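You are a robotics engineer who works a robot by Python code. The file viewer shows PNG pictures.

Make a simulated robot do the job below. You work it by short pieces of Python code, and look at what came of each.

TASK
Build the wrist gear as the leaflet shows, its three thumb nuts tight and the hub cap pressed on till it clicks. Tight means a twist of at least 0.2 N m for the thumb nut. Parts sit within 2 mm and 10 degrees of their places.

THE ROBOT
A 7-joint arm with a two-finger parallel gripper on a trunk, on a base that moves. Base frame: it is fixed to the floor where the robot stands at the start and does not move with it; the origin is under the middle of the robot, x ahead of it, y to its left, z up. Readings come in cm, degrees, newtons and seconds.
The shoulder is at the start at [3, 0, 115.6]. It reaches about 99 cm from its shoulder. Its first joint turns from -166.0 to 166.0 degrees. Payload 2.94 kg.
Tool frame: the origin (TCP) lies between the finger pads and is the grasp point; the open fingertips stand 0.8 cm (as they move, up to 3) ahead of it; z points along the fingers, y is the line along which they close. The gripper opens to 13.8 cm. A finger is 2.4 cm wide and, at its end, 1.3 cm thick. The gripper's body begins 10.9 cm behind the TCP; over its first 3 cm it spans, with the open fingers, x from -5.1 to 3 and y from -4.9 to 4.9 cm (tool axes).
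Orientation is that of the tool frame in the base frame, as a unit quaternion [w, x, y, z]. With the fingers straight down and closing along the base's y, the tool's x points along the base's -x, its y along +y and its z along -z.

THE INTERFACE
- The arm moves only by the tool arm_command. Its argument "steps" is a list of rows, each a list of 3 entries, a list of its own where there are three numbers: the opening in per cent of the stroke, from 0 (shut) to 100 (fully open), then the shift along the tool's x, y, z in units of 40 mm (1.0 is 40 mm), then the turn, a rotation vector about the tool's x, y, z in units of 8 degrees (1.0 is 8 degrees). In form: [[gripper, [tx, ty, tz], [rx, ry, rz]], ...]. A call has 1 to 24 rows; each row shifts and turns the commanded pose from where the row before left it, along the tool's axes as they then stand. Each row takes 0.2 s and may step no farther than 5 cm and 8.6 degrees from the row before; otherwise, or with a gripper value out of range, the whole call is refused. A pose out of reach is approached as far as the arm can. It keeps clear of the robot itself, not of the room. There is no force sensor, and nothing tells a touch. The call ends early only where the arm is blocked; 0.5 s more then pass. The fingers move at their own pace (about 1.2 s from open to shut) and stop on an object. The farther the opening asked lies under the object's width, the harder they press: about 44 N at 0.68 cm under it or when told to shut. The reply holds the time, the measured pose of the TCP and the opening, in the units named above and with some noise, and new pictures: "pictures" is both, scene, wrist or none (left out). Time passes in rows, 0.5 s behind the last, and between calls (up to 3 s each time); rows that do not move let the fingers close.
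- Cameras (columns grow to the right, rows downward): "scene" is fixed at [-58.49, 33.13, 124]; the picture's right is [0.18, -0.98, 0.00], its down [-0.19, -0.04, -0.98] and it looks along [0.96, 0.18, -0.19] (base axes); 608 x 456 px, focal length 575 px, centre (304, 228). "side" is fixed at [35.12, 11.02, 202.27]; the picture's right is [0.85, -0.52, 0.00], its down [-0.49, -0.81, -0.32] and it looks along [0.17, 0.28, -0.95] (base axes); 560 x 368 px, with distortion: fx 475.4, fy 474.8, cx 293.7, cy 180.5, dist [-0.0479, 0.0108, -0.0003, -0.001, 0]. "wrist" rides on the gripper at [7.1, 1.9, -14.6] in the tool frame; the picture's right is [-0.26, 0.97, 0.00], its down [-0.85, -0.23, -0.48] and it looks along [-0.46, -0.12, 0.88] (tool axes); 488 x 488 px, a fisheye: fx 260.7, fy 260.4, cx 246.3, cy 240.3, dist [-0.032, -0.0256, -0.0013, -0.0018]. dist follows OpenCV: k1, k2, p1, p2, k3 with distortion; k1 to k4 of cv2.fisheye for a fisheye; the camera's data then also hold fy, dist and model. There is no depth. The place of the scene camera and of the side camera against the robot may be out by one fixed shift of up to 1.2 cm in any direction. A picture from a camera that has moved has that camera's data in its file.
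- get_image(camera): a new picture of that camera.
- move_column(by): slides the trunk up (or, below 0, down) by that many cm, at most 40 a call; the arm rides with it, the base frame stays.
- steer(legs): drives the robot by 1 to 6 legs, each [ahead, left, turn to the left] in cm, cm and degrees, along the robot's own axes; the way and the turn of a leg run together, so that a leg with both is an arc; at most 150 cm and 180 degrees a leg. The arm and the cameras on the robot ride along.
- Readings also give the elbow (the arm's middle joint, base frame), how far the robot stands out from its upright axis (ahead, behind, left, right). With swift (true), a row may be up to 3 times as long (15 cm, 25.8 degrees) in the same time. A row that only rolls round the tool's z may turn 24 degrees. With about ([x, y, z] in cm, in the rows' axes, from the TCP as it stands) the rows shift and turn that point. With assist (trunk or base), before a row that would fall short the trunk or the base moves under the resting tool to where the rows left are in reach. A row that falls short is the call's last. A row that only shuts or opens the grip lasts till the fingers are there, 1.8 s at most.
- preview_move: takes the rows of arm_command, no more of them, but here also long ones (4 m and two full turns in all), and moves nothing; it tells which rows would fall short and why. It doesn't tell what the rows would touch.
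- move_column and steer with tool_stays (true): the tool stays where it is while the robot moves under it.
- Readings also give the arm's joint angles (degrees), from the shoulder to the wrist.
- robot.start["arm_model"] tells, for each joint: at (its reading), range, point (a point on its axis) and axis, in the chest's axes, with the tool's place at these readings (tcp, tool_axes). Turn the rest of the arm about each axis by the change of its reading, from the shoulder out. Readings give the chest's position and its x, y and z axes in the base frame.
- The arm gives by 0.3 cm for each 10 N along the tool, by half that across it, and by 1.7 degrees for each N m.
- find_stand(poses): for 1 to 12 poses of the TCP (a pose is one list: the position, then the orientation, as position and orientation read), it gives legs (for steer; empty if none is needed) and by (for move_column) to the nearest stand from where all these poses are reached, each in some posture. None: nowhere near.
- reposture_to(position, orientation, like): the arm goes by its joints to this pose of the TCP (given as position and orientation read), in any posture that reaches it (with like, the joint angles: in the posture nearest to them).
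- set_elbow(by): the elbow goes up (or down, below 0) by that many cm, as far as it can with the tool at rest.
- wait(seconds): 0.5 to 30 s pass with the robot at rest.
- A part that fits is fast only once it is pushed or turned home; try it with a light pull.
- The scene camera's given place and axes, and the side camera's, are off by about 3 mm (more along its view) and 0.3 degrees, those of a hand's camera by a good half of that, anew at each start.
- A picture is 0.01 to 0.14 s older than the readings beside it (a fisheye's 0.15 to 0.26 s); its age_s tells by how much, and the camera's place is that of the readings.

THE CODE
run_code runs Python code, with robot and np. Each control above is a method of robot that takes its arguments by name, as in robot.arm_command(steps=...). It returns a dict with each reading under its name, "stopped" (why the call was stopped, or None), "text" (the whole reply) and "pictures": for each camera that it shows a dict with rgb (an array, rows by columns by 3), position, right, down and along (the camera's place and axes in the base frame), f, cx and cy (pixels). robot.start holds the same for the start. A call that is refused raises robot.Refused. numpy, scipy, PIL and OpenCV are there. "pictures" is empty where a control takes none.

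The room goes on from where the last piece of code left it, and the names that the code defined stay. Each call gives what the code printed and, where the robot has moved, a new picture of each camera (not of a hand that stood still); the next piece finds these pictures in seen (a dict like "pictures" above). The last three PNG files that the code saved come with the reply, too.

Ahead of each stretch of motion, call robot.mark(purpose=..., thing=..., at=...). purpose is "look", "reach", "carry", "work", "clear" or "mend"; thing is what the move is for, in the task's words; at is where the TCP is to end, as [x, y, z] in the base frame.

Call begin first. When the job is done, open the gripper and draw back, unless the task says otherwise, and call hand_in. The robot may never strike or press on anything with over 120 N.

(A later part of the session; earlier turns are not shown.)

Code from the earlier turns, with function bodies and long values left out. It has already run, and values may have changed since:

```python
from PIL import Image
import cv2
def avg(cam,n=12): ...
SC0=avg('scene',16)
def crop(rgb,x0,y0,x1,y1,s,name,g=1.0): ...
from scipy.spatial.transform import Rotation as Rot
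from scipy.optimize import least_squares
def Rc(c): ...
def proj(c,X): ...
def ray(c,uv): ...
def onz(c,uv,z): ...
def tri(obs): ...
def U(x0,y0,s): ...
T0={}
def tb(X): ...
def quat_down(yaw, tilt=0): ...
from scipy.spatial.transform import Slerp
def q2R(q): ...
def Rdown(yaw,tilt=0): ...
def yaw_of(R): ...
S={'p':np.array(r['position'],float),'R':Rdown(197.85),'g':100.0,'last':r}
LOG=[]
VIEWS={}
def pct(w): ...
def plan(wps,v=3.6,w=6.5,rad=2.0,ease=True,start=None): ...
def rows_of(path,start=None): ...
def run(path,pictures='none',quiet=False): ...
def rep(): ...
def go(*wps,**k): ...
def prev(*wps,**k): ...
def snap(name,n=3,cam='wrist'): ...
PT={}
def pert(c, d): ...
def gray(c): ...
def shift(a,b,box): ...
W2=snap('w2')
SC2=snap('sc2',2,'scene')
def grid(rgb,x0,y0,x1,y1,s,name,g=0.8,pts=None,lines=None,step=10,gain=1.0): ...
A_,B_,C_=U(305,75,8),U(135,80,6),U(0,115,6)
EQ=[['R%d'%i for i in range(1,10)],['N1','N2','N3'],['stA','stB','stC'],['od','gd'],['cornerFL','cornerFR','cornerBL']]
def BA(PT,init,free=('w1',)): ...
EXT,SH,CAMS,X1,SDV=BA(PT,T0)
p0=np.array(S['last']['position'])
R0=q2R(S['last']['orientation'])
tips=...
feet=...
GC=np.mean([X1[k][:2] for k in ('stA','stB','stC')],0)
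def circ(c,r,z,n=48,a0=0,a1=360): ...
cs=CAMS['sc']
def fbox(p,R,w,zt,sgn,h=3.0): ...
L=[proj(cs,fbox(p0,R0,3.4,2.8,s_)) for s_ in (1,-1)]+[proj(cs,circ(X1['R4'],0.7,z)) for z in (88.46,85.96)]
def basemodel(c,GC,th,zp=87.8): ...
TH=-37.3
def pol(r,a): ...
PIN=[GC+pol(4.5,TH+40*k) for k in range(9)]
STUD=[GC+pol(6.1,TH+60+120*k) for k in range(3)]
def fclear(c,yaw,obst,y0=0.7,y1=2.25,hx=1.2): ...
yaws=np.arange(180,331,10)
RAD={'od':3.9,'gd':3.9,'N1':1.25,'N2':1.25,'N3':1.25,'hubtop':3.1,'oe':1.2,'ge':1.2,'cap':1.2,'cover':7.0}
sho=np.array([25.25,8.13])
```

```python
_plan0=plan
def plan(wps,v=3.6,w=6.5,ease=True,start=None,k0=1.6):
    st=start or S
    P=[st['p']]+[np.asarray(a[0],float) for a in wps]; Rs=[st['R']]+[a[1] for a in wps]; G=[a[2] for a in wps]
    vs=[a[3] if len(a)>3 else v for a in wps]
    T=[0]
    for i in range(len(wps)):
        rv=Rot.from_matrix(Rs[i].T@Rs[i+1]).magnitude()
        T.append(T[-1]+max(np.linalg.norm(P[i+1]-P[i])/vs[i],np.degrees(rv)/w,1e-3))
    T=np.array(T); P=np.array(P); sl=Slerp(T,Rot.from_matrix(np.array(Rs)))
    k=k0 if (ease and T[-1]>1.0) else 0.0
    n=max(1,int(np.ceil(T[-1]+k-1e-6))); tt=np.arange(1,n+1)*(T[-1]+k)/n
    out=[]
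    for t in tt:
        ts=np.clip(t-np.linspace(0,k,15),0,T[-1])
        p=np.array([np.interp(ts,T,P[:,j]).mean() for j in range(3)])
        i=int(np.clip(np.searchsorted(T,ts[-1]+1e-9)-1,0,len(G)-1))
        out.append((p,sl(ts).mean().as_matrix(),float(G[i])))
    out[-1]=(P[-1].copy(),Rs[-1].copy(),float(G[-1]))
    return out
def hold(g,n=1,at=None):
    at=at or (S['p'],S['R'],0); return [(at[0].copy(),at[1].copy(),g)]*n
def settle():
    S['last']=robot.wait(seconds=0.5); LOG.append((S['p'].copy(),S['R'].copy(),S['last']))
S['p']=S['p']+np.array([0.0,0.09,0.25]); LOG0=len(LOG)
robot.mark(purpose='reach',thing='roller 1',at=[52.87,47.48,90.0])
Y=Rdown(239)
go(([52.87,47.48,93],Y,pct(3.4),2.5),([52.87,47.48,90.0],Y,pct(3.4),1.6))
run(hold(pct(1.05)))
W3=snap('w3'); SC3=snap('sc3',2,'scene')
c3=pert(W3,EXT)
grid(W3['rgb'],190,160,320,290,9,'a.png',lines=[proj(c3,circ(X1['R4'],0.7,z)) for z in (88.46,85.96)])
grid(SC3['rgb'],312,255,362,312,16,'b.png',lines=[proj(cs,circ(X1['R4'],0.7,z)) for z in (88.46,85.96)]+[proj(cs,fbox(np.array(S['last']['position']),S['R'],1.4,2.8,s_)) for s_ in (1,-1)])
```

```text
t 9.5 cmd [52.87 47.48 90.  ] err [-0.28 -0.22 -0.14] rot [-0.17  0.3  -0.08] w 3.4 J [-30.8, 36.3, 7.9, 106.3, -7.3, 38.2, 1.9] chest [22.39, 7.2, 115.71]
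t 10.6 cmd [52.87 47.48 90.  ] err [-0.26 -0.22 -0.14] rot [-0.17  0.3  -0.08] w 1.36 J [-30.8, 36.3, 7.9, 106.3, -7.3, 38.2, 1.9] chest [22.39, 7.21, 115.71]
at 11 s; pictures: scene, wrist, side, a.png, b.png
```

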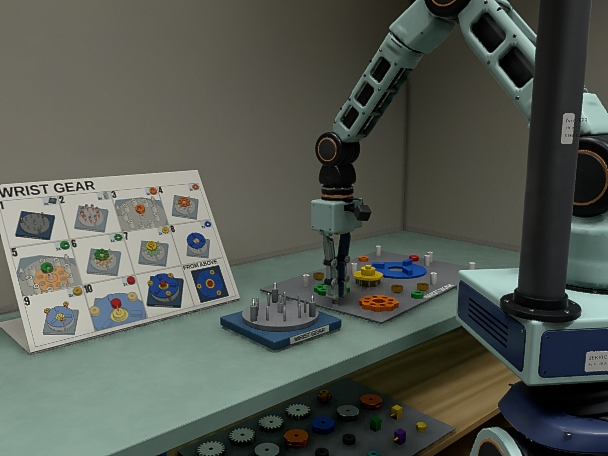

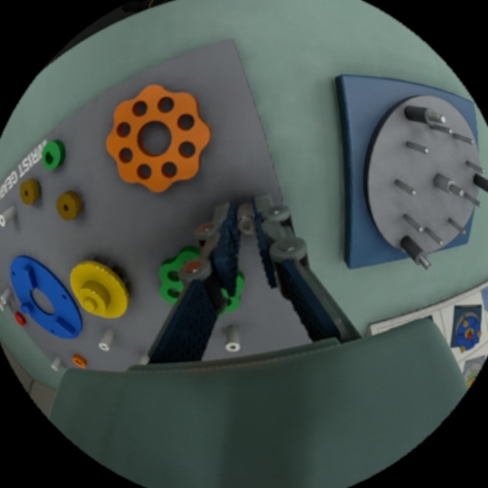

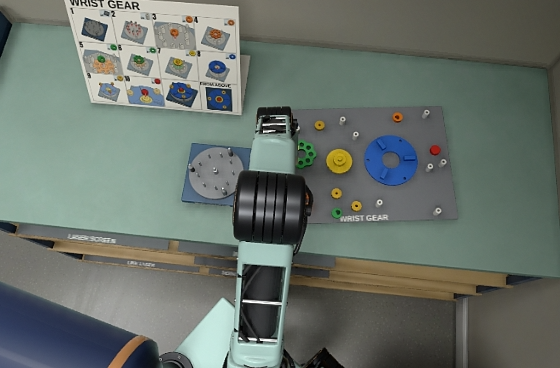

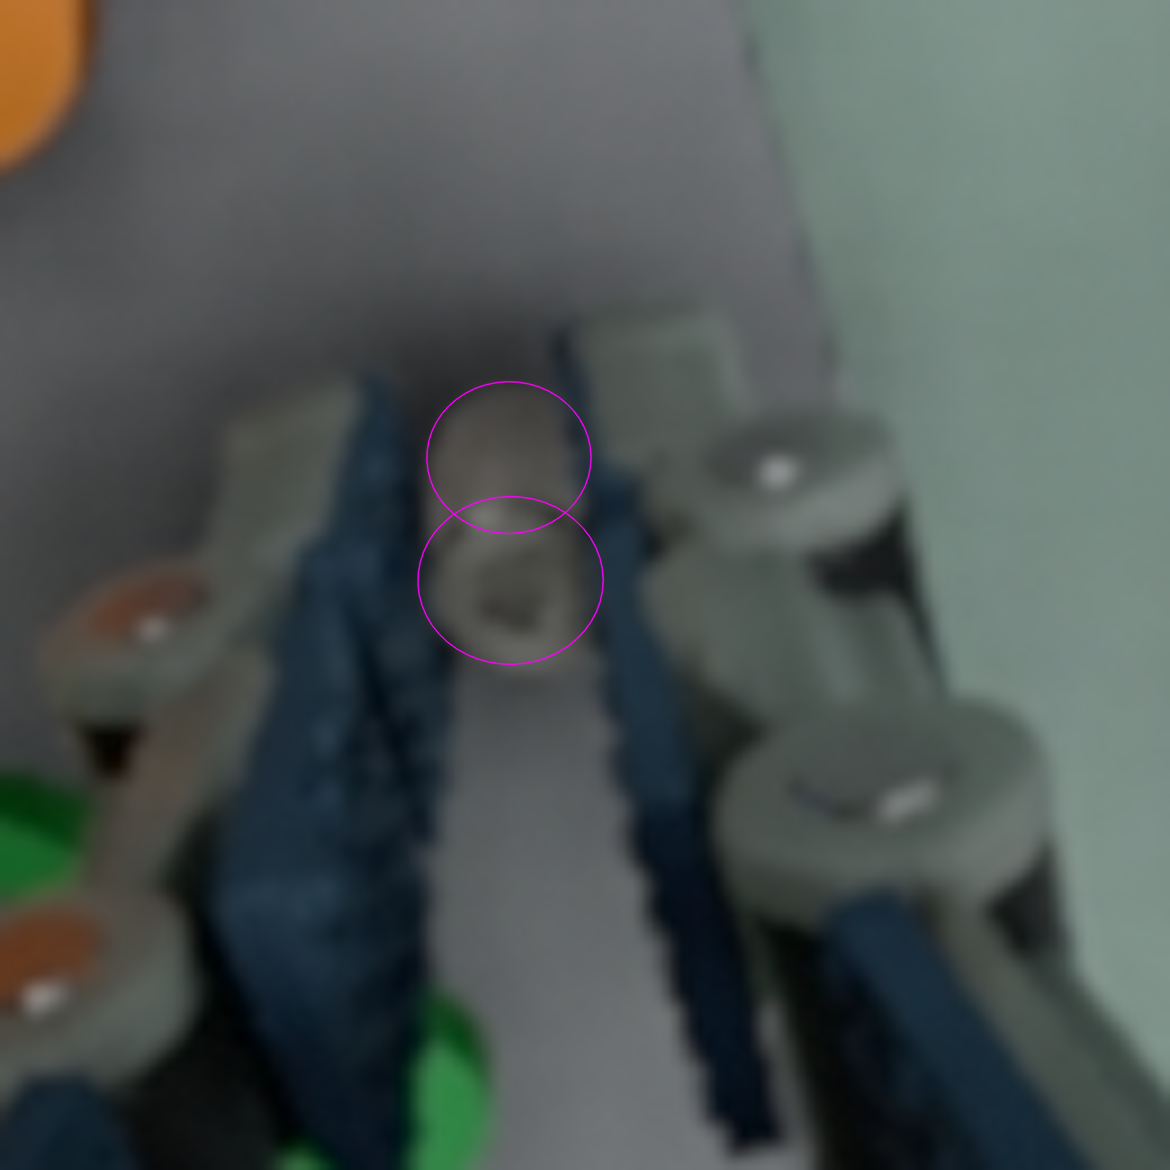

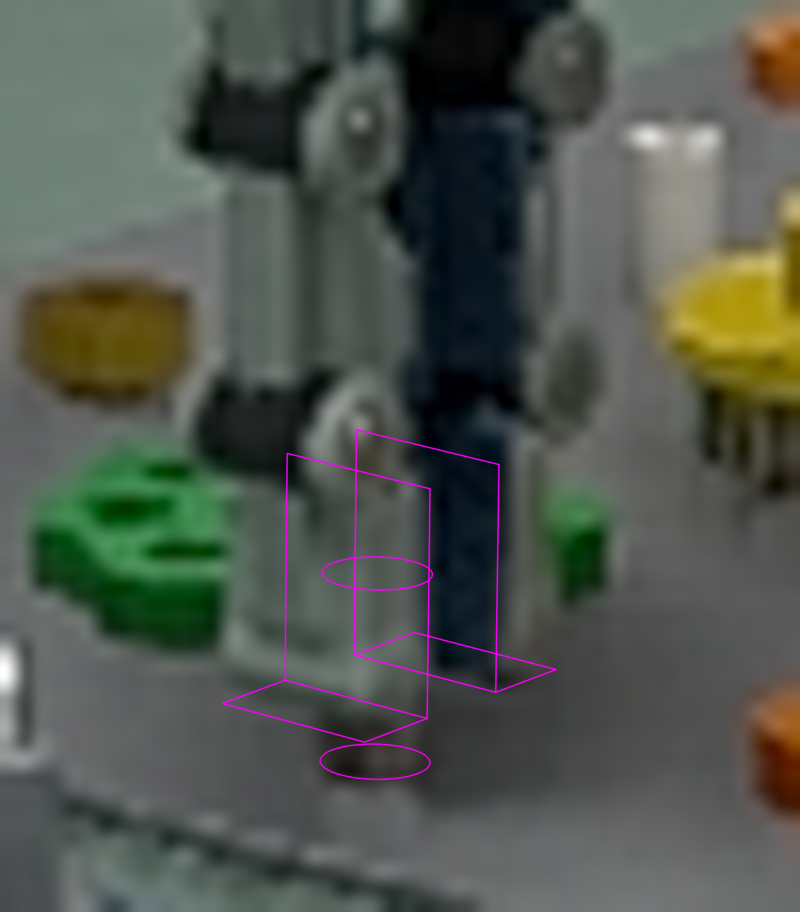

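```python
from scipy.ndimage import map_coordinates, gaussian_filter, gaussian_filter1d
def samp(img,uv): return map_coordinates(img,[uv[...,1]-0.5,uv[...,0]-0.5],order=3,mode='nearest',prefilter=True)
def edge_find(img,uv,nrm,pol,rng=3.0,thr=3.0):
    """edge offset along nrm; pol=+1: brighter along +nrm"""
    s=np.arange(-rng-1.5,rng+1.51,0.25); P=uv[:,None,:]+s[None,:,None]*nrm[:,None,:]
    I=samp(img,P); G=gaussian_filter1d(I,2.0,axis=1,order=1,mode='nearest')*4
    G=G*np.reshape(pol,(-1,1)) if np.any(pol) else np.abs(G)
    Gm=np.where(np.abs(s)[None]<=rng,G,-1e9); j=Gm.argmax(1); i=np.arange(len(uv))
    a,b,c=G[i,j-1],G[i,j],G[i,j+1]; den=a-2*b+c
    off=s[j]+0.25*np.where(den<-1e-9,0.5*(a-c)/np.minimum(den,-1e-9),0)
    ok=(b>thr)&(b>=a)&(b>=c)
    return off,ok,b
def normals(c,X,Xn):
    """image normal of a curve at X; Xn=(tangent,outward)"""
    t,o=Xn; uv=proj(c,X); tt=proj(c,X+0.01*t)-uv; n=np.c_[tt[:,1],-tt[:,0]]; n/=np.linalg.norm(n,axis=1)[:,None]+1e-12
    oo=proj(c,X+0.01*o)-uv; n*=np.sign((n*oo).sum(1))[:,None]; return uv,n
def ring(n,a0=0,a1=360):
    a=np.radians(np.linspace(a0,a1,n,endpoint=False)); o=np.c_[np.cos(a),np.sin(a),0*a]; return o,np.c_[-np.sin(a),np.cos(a),0*a]
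CAMT=np.array([7.0,1.9,-14.5])
RCT=Rc(CAMS['w2'])@R0      # rows: camera axes in the tool frame
TC=dict(W2); TC['position']=np.array([6.95,1.95,-14.45]); TC['right'],TC['down'],TC['along']=RCT; TC.pop('rgb')
def finger_mask(w,grow=3):
    m=np.zeros((488,488),np.uint8)
    zt=2.8 if w<6 else 2.8-2.0*((w-6)/7.8)**1.5
    for sg in (1,-1):
        for (xa,ya,yb,z0,z1,ysh) in [(1.25,0,1.35,zt,zt-3.5,0),(1.6,0.2,2.2,zt-2.5,zt-4.3,0),(1.6,-0.1,2.2,zt-4,zt-8,0),(1.7,0,2.6,zt-6,zt-9,0)]:
            pts=np.array([[sx*xa,sg*(w/2+y),z] for sx in (1,-1) for y in (ya,yb) for z in (z0,z1)])
            cv2.fillConvexPoly(m,cv2.convexHull(proj(TC,pts).astype(np.int32)),1)
        pts=np.array([[sx*1.7,sg*(yy),z] for sx in (1,-1) for (yy,z) in ((w/2,zt-7),(w/2+2.6,zt-7),(1.5,-11),(4.6,-11))])
        cv2.fillConvexPoly(m,cv2.convexHull(proj(TC,pts).astype(np.int32)),1)
    cv2.fillPoly(m,[np.array([[0,488],[62,366],[200,360],[338,336],[430,316],[488,400],[488,488]])],1)
    yy,xx=np.mgrid[:488,:488]; m[np.hypot(xx-246,yy-240)>246]=1; m[:3]=1;m[:,:3]=1;m[:,-4:]=1
    return cv2.dilate(m,np.ones((2*grow+1,2*grow+1),np.uint8))>0
def inmask(m,uv):
    x=np.clip(uv[:,0].astype(int),0,487); y=np.clip(uv[:,1].astype(int),0,487); return m[y,x]
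def wpert(c,d,piv=None):  # world-frame shift and turn (deg) about the camera
    c2=dict(c); c2['position']=c['position']+np.asarray(d[:3]); M=Rc(c)@Rot.from_rotvec(np.radians(d[3:6])).as_matrix().T
    c2['right'],c2['down'],c2['along']=M; return c2
BM={'zp':88.05,'rp':7.0,'zs':86.97,'hs':7.9}
def base_curves(BM):
    o,t=ring(120); X=np.r_[GC,BM['zp']]+BM['rp']*o
    Xs=[];Ts=[];Os=[]
    for k in range(4):
        n_=np.r_[pol(1,TH+90*k),0]; t_=np.r_[pol(1,TH+90*k+90),0]; s=np.linspace(-7.2,7.2,25)
        Xs.append(np.r_[GC,BM['zs']]+BM['hs']*n_+s[:,None]*t_); Ts.append(np.tile(t_,(25,1))); Os.append(np.tile(n_,(25,1)))
    return (X,t,o),(np.concatenate(Xs),np.concatenate(Ts),np.concatenate(Os))
def base_edges(c,mask,rng,occ=()):
    rgb=c['rgb']; (X,t,o),(Xs,Ts,Os)=base_curves(BM); out=[]
    uv,n=normals(c,X,(t,o)); off,ok,_=edge_find(rgb[...,0],uv,n,-np.ones(len(X)),rng,3)
    ok&=~inmask(mask,uv)
    for q in STUD:
        for z in np.arange(88,92.1,0.4): ok&=np.linalg.norm(uv-proj(c,np.r_[q,z]),axis=1)>(0.6 if z<90.8 else 0.3)*260/np.linalg.norm(c['position']-np.r_[q,z])+3.5
    for q,r_ in occ:
        for z in np.arange(88,90.6,0.4): ok&=np.linalg.norm(uv-proj(c,np.r_[q,z]),axis=1)>r_*260/np.linalg.norm(c['position']-np.r_[q,z])+3
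    out.append((np.where(ok)[0],(uv+off[:,None]*n)[ok],n[ok]))
    uv,n=normals(c,Xs,(Ts,Os)); off,ok,_=edge_find(rgb[...,1],uv,n,np.ones(len(Xs)),rng,5)
    ok&=~inmask(mask,uv)&(((c['position']-Xs)*Os).sum(1)<-0.5)
    out.append((np.where(ok)[0],(uv+off[:,None]*n)[ok],n[ok]))
    return out
def base_res(c,E,BM):
    cv_=base_curves(BM); return [((proj(c,cv_[j][0][E[j][0]])-E[j][1])*E[j][2]).sum(1) if len(E[j][0]) else np.zeros(0) for j in range(2)]
def fit_base(c0,w,occ=(),sig=(.15,.15,.1,.15,.15,.3),mask=None,verbose=True):
    m=finger_mask(w) if mask is None else mask; d=np.zeros(6)
    for rng in (5,2.5,1.5):
        E=base_edges(wpert(c0,d),m,rng,occ)
        def f(x):
            a,b=base_res(wpert(c0,x),E,BM); return np.r_[a/0.25,b/0.4,x/np.array(sig)]
        s=least_squares(f,d,loss='soft_l1'); d=s.x
    a,b=base_res(wpert(c0,d),E,BM)
    if verbose: print('base fit d',d.round(3),'n',len(a),len(b),'rms',a.std().round(2),b.std().round(2) if len(b) else None,'mean',a.mean().round(2),b.mean().round(2) if len(b) else None)
    return wpert(c0,d),E
OCC=[(q,0.25) for q in PIN]
c2f,E2=fit_base(CAMS['w2'],3.4,OCC); c3f,E3=fit_base(c3,1.4,OCC)
def pinlines(c): return [proj(c,circ(q,0.2,z,16)) for q in PIN for z in (88.05,90.45)]
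grid(W3['rgb'],325,65,488,280,6,'a.png',pts=np.r_[E3[0][1],E3[1][1]],lines=pinlines(c3f))
grid(W2['rgb'],305,75,465,245,7,'b.png',pts=np.r_[E2[0][1],E2[1][1]],lines=pinlines(c2f))
m=finger_mask(1.4); grid(W3['rgb']*(1-0.4*m[...,None]),0,0,488,488,2,'c.png')
for nm,c in (('w2',W2),('w3',W3)):
    R_=Rc(c).T@(Rc(W2)@R0); p_=c['position']-R_@np.array([6.96,1.94,-14.44])
    print(nm,'cam-derived tcp',p_.round(2),np.degrees(Rot.from_matrix(R_@c['cmd'][1].T).as_rotvec()).round(2),'read',c['read']['position'],'cmd',c['cmd'][0])
```

```text
base fit d [-0.037  0.068  0.025 -0.074 -0.122  0.149] n 92 69 rms 0.22 0.43 mean 0.1 -0.38
base fit d [-0.099  0.117 -0.135 -0.186 -0.362  0.228] n 68 45 rms 0.25 0.46 mean 0.1 -0.35
w2 cam-derived tcp [52.61 47.08 97.27] [0.04 0.16 0.  ] read [52.61, 47.08, 97.27] cmd [52.6 47.  97. ]
w3 cam-derived tcp [52.72 47.2  90.06] [ 0.1   0.31 -0.04] read [52.61, 47.26, 89.86] cmd [52.87 47.48 90.  ]
at 11 s; pictures: a.png, b.png, c.png
```

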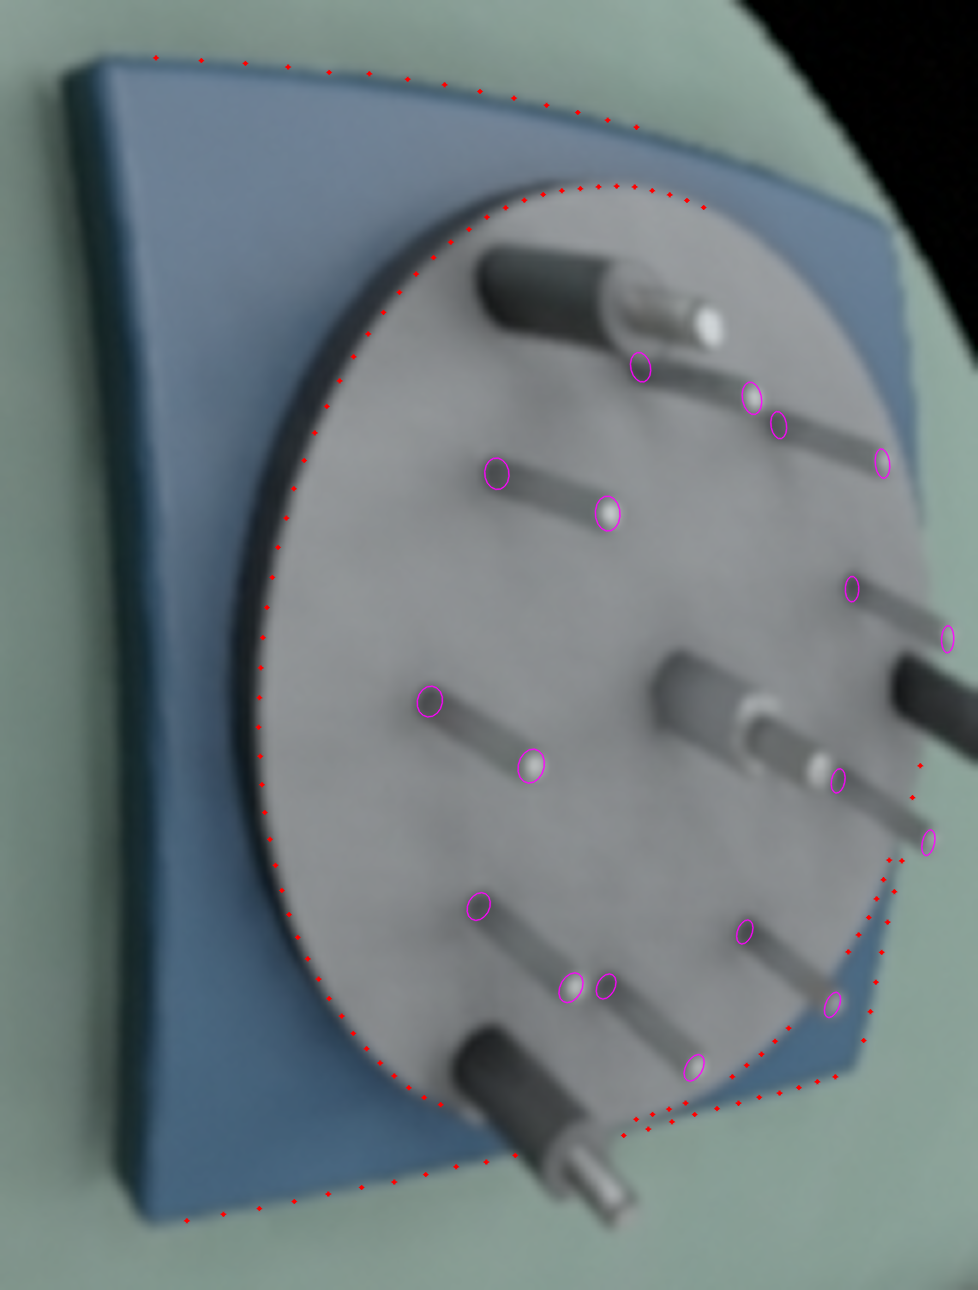

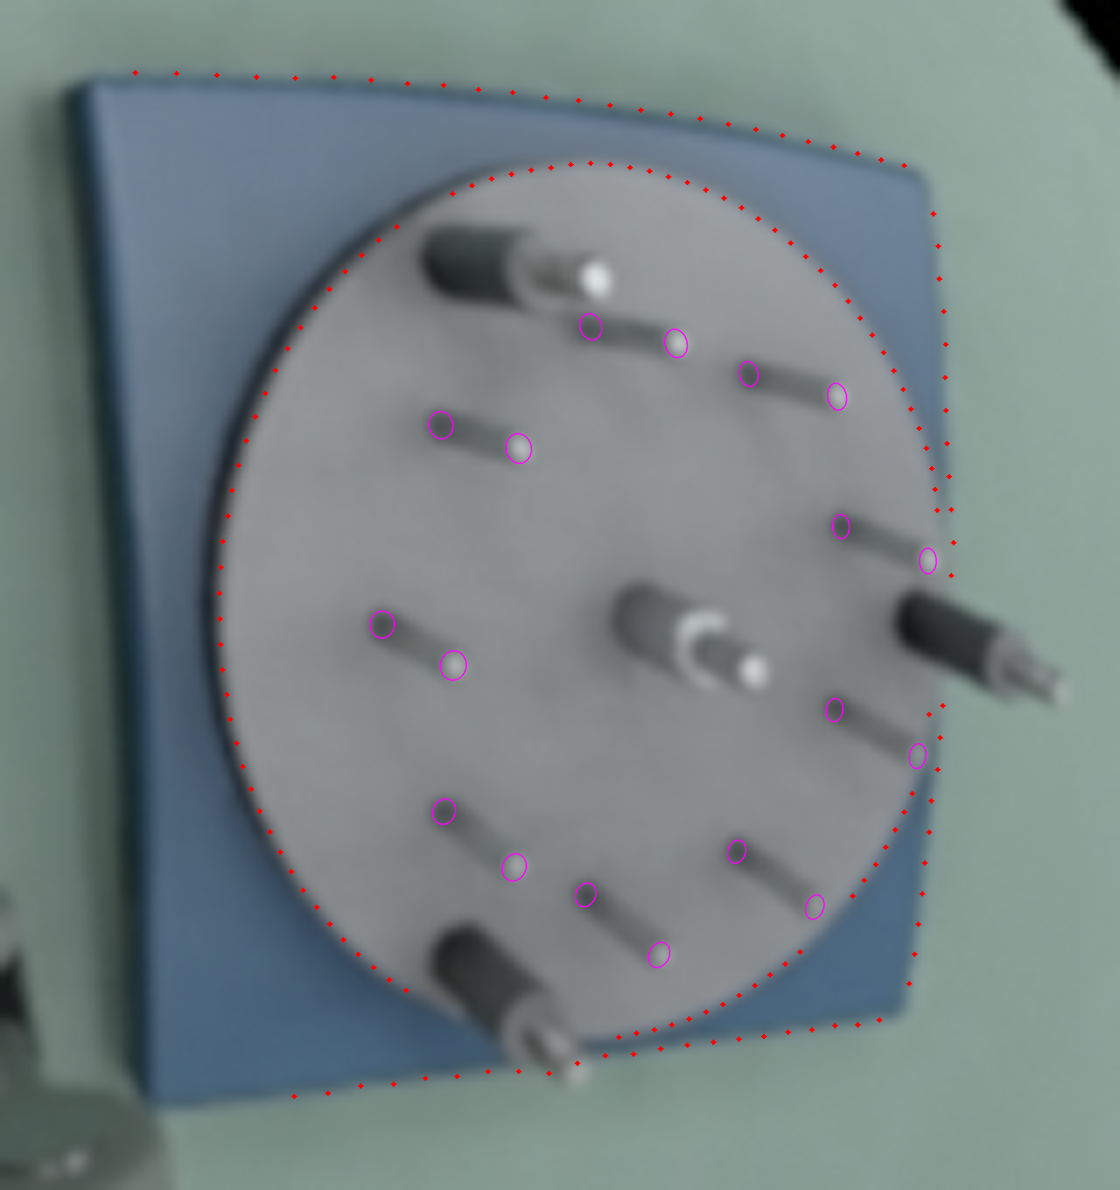

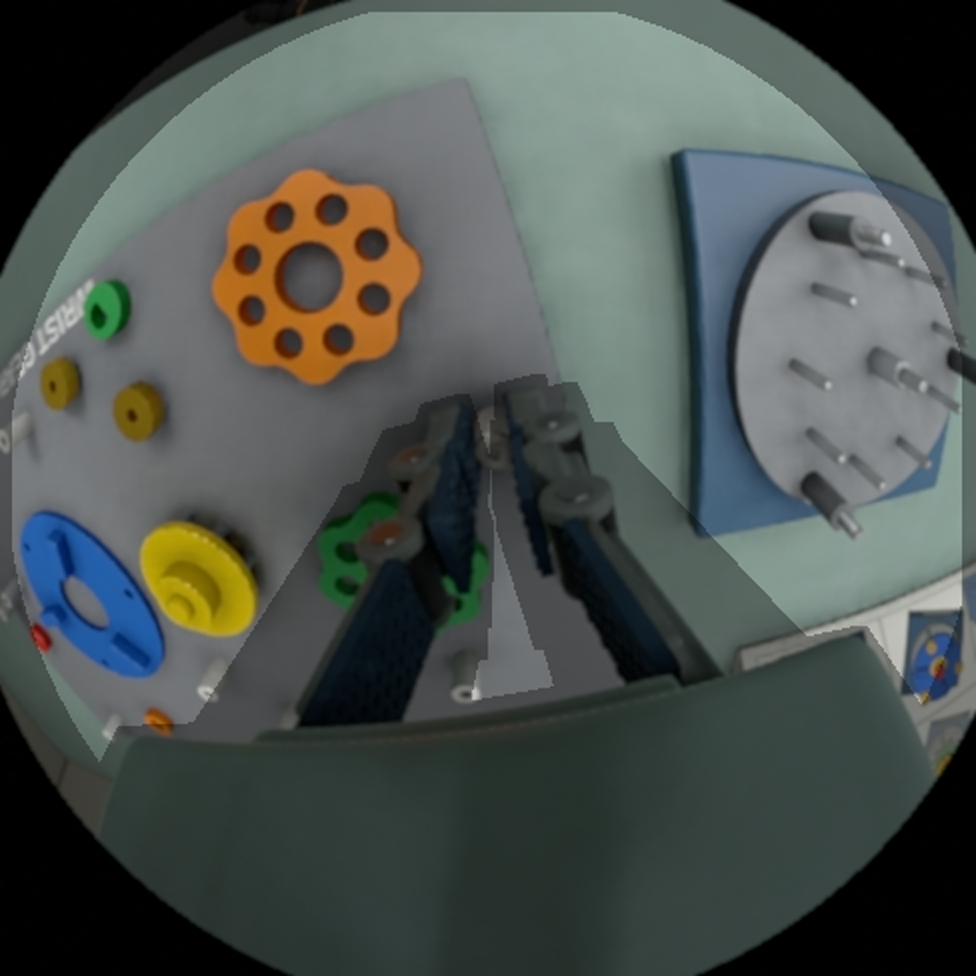

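```python
def ortho(c,cen,half,z,ppc=60,g=0.8,lines=None,gain=1.0,rot=0):
    n=int(2*half*ppc); s=(np.arange(n)+0.5)/ppc-half
    xx,yy=np.meshgrid(s,-s); ex,ey=pol(1,rot),pol(1,rot+90)
    XY=np.asarray(cen)[:2]+xx.reshape(-1,1)*ex+yy.reshape(-1,1)*ey
    uv=proj(c,np.c_[XY,np.full(n*n,z)]).reshape(n,n,2).astype(np.float32)-0.5
    a=cv2.remap(c['rgb'].astype(np.float32),uv[...,0],uv[...,1],cv2.INTER_CUBIC)*gain
    a=(255*(np.clip(a,0,255)/255)**g).astype(np.uint8).copy()
    for L in (lines or []):
        col=(255,0,255)
        if isinstance(L,tuple): L,col=L
        d=np.asarray(L)[:,:2]-np.asarray(cen)[:2]; P=np.c_[(d@ex+half)*ppc,(half-d@ey)*ppc]-0.5
        cv2.polylines(a,[np.round(P*16).astype(np.int32)],False,col,1,cv2.LINE_AA,4)
    return a
def save(name,*ims):
    h=max(i.shape[0] for i in ims); Image.fromarray(np.concatenate([np.pad(i,((0,h-i.shape[0]),(0,4),(0,0))) for i in ims],1)).save(name)
def cyc(e,rr,n=160,Rp=4.5):
    t=np.linspace(0,2*np.pi,n,endpoint=False)
    P=np.c_[Rp*np.cos(t)+e*np.cos(9*t),Rp*np.sin(t)+e*np.sin(9*t)]      # lobe at angle 0
    T=np.c_[-Rp*np.sin(t)-9*e*np.sin(9*t),Rp*np.cos(t)+9*e*np.cos(9*t)]; T/=np.linalg.norm(T,axis=1)[:,None]
    N=np.c_[T[:,1],-T[:,0]]; return P-rr*N,T,N
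DM={'e':0.27,'rr':0.73,'rh':2.5,'hr':0.55,'rb':1.25}
def disc_curves(x,y,z,a,hoff,DM):
    P,T,N=cyc(DM['e'],DM['rr']); Ps,Ts,Ns=[P],[T],[N]; ids=[np.zeros(len(P))]
    o,t=ring(32); Ps.append(DM['rb']*o[:,:2]); Ts.append(t[:,:2]); Ns.append(-o[:,:2]); ids.append(np.ones(32))
    o,t=ring(16)
    for k in range(8): Ps.append(pol(DM['rh'],hoff+45*k)+DM['hr']*o[:,:2]); Ts.append(t[:,:2]); Ns.append(-o[:,:2]); ids.append(np.full(16,2+k))
    M=np.array([pol(1,a),pol(1,a+90)]); z3=lambda A:np.c_[np.concatenate(A)@M,np.zeros(sum(map(len,A)))]
    return z3(Ps)+[x,y,z],z3(Ts),z3(Ns),np.concatenate(ids)
def chan(rgb,kind):
    r_,g_,b_=rgb[...,0],rgb[...,1],rgb[...,2]
    return {'o':r_,'g':g_,'y':(r_+g_)/2,'w':(r_+g_+b_)/3,'b':b_,'r':r_}[kind].astype(np.float32)
def curve_edges(c,X,T,N,img,rng,mask=None,pol_=-1,thr=4):
    uv,n=normals(c,X,(T,N)); off,ok,b=edge_find(img,uv,n,np.full(len(X),pol_),rng,thr)
    if mask is not None: ok&=~inmask(mask,uv)
    return np.where(ok)[0],(uv+off[:,None]*n)[ok],n[ok]
def eres(c,X,E): return ((proj(c,X[E[0]])-E[1])*E[2]).sum(1) if len(E[0]) else np.zeros(0)
x=np.array([*X1['od'][:2],0.]); best=None
for a in np.arange(0,45,3):
    X,T,N,_=disc_curves(*X1['od'],a,22.5,DM); uv,n=normals(CAMS['w2'],X,(T,N)); im=chan(W2['rgb'],'o')
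    sc_=(samp(im,uv-n)-samp(im,uv+n)).mean()
    if best is None or sc_>best[0]: best=(sc_,a)
print(best)
x=np.r_[X1['od'][:2],best[1],[DM[k] for k in DM],22.5]
for rng in (3,2,1.5):
    cur=lambda x:disc_curves(x[0],x[1],86.87,x[2],x[8],dict(zip(DM,x[3:8])))
    X,T,N,_=cur(x); E_=curve_edges(CAMS['w2'],X,T,N,chan(W2['rgb'],'o'),rng)
    s=least_squares(lambda x:eres(CAMS['w2'],cur(x)[0],E_)/0.2,x,loss='soft_l1'); x=s.x
print(x.round(3),s.fun.std()*0.2); DM=dict(zip(DM,x[3:8])); OD=np.r_[x[:2],86.87,x[2]]
X,T,N,ids=cur(x)
def splitl(X,ids): return [np.r_[X[ids==i],X[ids==i][:1]] for i in np.unique(ids)]
save('a.png',ortho(CAMS['w2'],OD,4.6,86.87,70,lines=splitl(X,ids)),ortho(c3,OD,4.6,86.87,70,lines=splitl(X,ids)))
save('b.png',ortho(CAMS['w2'],X1['ge'],1.8,86.81,130),ortho(c3,X1['ge'],1.8,86.81,130),ortho(CAMS['sd'],X1['ge'],1.8,86.81,130))
```

```text
(np.float32(63.344933), np.int64(0))
[52.917 38.717 -1.445  0.235  0.758  2.545  0.562  1.297 22.452] 0.09464210244762782
at 11 s; pictures: a.png, b.png
```

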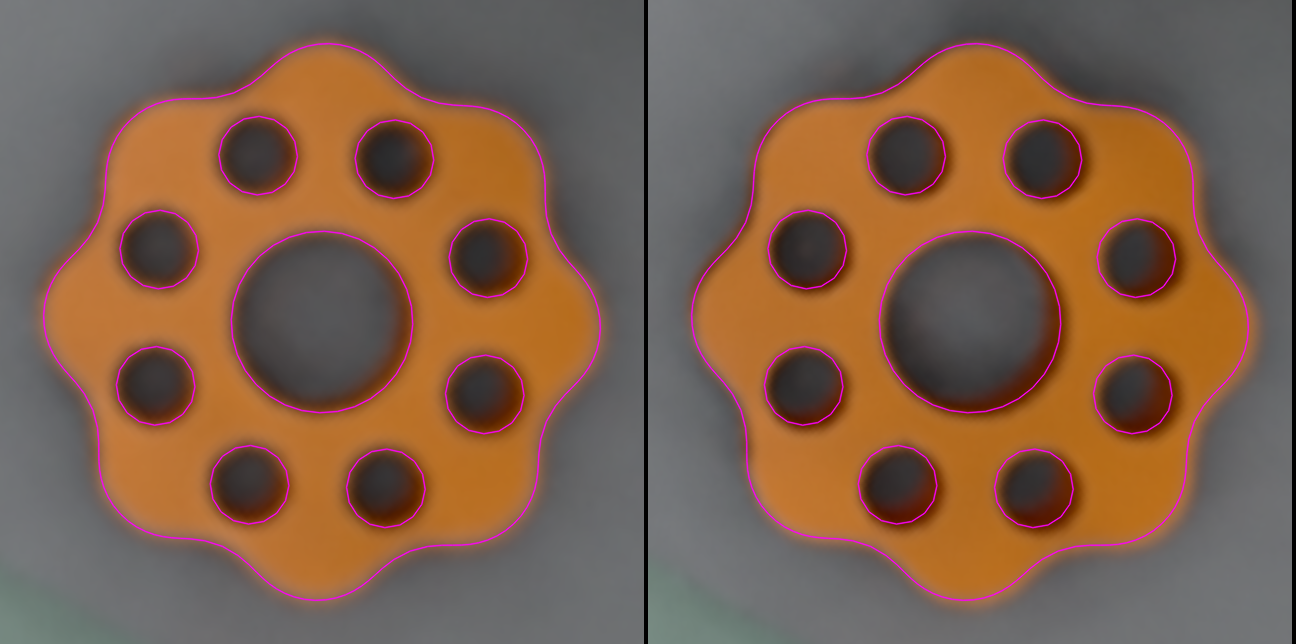

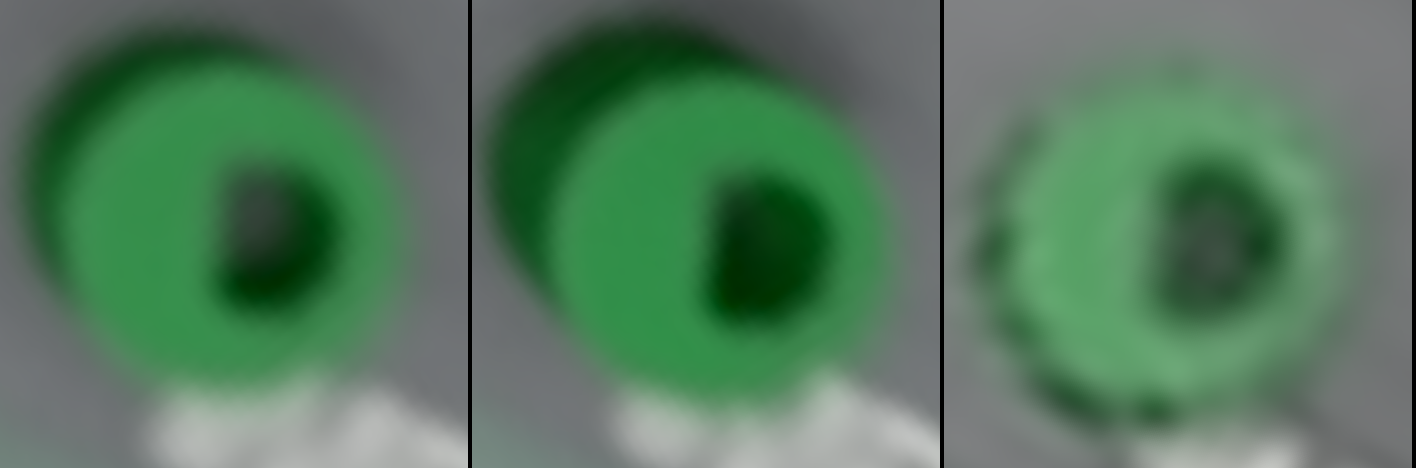

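```python
BM['hs']=7.95
def fit_multi(c0,w,terms,sig=(.15,.15,.15,.2,.2,.3),base=True,occ=OCC,verbose=True,mask=None,rngs=(4,2.5,1.5)):
    m=finger_mask(w) if mask is None else mask; d=np.zeros(6)
    for rng in rngs:
        c=wpert(c0,d); E=base_edges(c,m,rng,occ) if base else None
        Es=[curve_edges(c,X,T,N,chan(c0['rgb'],k),rng,m) for X,T,N,k,sg in terms]
        def f(x):
            c=wpert(c0,x); res=[x/np.array(sig)]+[eres(c,t[0],e)/t[4] for t,e in zip(terms,Es)]
            if base: a,b=base_res(c,E,BM); res+=[a/0.25,b/0.5]
            return np.concatenate(res)
        s=least_squares(f,d,loss='soft_l1'); d=s.x
    c=wpert(c0,d)
    if verbose: print('d',d.round(3),[(len(e[0]),eres(c,t[0],e).std().round(2)) for t,e in zip(terms,Es)],[(len(a),a.std().round(2),a.mean().round(2)) for a in base_res(c,E,BM) if len(a)] if base else '')
    return c
X,T,N,ids=disc_curves(*OD,22.5,DM); odterm=(X,T,N,'o',0.3)
c2f=fit_multi(CAMS['w2'],3.4,[odterm]); c3f=fit_multi(c3,1.4,[odterm])
def tcp_of(c):
    R_=Rc(c).T@RCT; return c['position']-R_@TC['position'],R_
for c in (c2f,c3f):
    p_,R_=tcp_of(c); print(p_.round(3),np.degrees(Rot.from_matrix(R_@c['cmd'][1].T).as_rotvec()).round(2))
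g=W3['rgb']
grid(g,228,195,268,240,26,'a.png',g=1.0,gain=2.2)
print(proj(c3f,X1['R4']))
```

```text
d [-0.019  0.004  0.023 -0.003 -0.026  0.023] [(320, np.float64(0.1))] [(92, np.float64(0.23), np.float64(0.0)), (69, np.float64(0.39), np.float64(-0.14))]
d [-0.071  0.044 -0.146 -0.098 -0.097  0.01 ] [(320, np.float64(0.16))] [(68, np.float64(0.26), np.float64(-0.02)), (45, np.float64(0.45), np.float64(-0.15))]
[52.582 47.121 97.285] [0.04 0.13 0.02]
[52.659 47.255 89.921] [ 0.02  0.22 -0.04]
[[246.04748223 225.7964123 ]]
at 11 s; pictures: a.png
```

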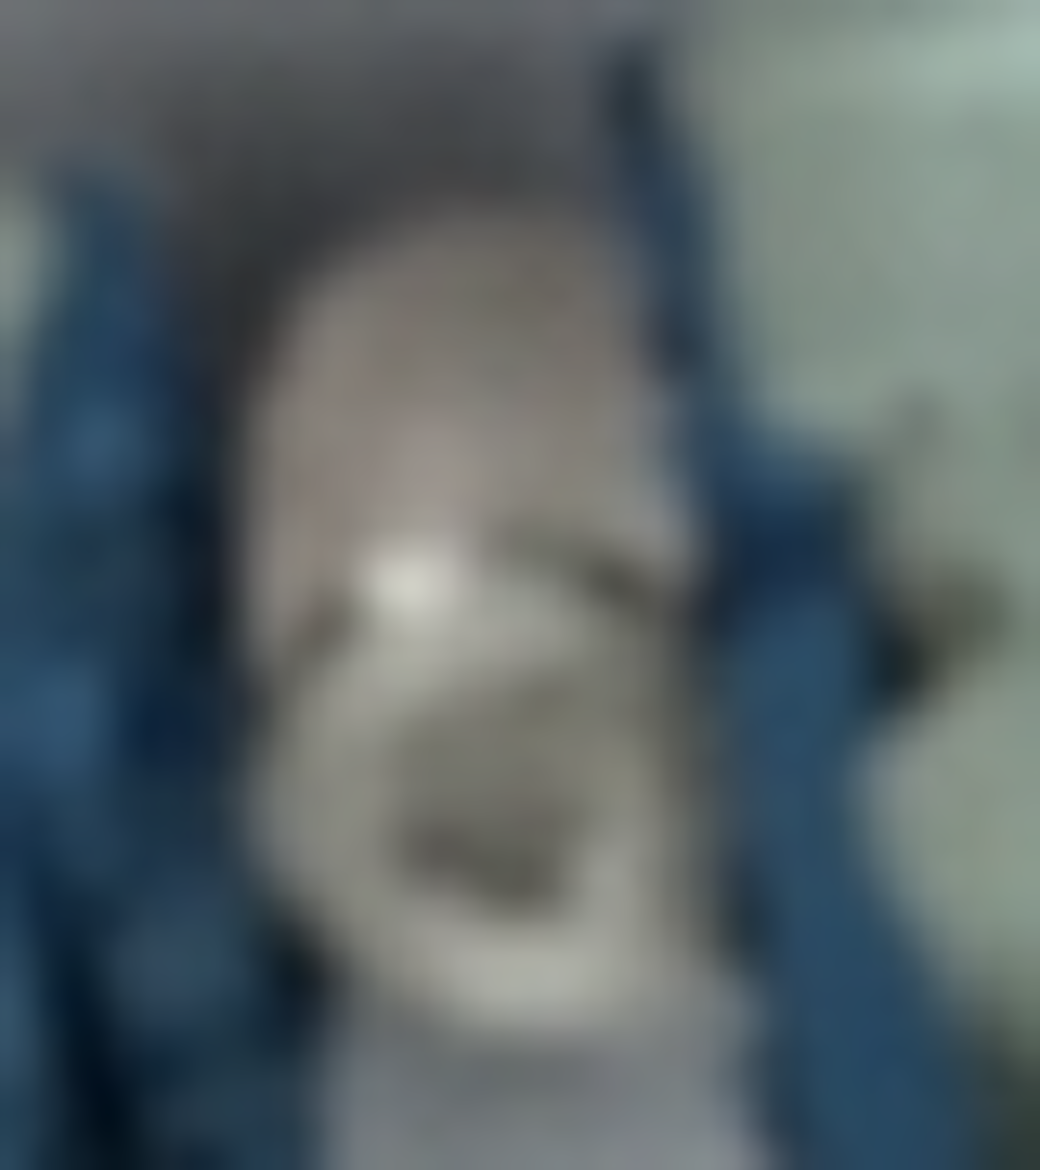

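```python
def in_tool(uv,zt):
    return onz(TC,uv,zt)[0]
p3,R3=tcp_of(c3f); zt=p3[2]-88.46
RT=in_tool([246.65,225.5],zt); print('roller top in tool',RT)
RH=2.5
def tcp_for(xy,z,R,part):   # TCP so that the part point (tool frame) is at xy,z
    return np.r_[xy[:2],z]-R@part
Y=Rdown(238); k=3
hov=tcp_for(PIN[k],90.45+0.7+RH,Y,RT); print(hov)
robot.mark(purpose='carry',thing='roller 1',at=[float(v) for v in tcp_for(PIN[k],88.05+RH,Y,RT)])
g=S['g']; p=S['p']
go((p+[0,0,3],S['R'],g,2.5),(np.r_[p[:2]*0.8+hov[:2]*0.2,97.5],Y,g),(np.r_[hov[:2],97.5],Y,g,3.0),(hov,Y,g,1.2))
settle(); rep()
W4=snap('w4'); SC4=snap('sc4',2,'scene')
c4f=fit_multi(pert(W4,EXT),1.4,[]); p_,R_=tcp_of(c4f); print(p_.round(3),(p_-S['p']).round(3),np.degrees(Rot.from_matrix(R_@S['R'].T).as_rotvec()).round(2))
rt=p_+R_@RT; rb=p_+R_@(RT+[0,0,RH]); print('roller bottom',rb,'off',rb[:2]-PIN[k])
grid(W4['rgb'],130,50,370,290,5,'a.png',lines=pinlines(c4f)+[proj(c4f,circ(rt,0.7,rt[2])),proj(c4f,circ(rb,0.7,rb[2]))])
grid(SC4['rgb'],232,255,302,315,16,'b.png',lines=[proj(cs,circ(rb,0.7,rb[2])),proj(cs,circ(PIN[k],0.22,90.45))])
```

```text
roller top in tool [-0.29424913 -0.02966936  1.46146437]
[39.51209461 60.00517998 95.11146437]
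t 13.6 cmd [39.51 60.01 95.11] err [-0.25 -0.11 -0.14] rot [-0.06  0.1   0.15] w 1.36 J [-49.6, 38.0, 10.2, 92.3, -7.9, 50.4, 22.4] chest [22.4, 7.21, 115.71]
t 14.1 cmd [39.51 60.01 95.11] err [-0.26 -0.12 -0.13] rot [-0.06  0.1   0.15] w 1.36 J [-49.6, 38.0, 10.2, 92.3, -7.9, 50.5, 22.4] chest [22.39, 7.21, 115.71]
d [-0.237  0.054 -0.101  0.001 -0.688  0.085] [] [(76, np.float64(0.12), np.float64(0.04)), (75, np.float64(0.27), np.float64(-0.17))]
[39.083 59.856 95.022] [-0.43  -0.149 -0.09 ] [ 0.09 -0.31  0.22]
roller bottom [39.28443247 60.097151   91.0617597 ] off [-0.40875147 -0.14184403]
at 14 s; pictures: scene, wrist, side, a.png, b.png
```

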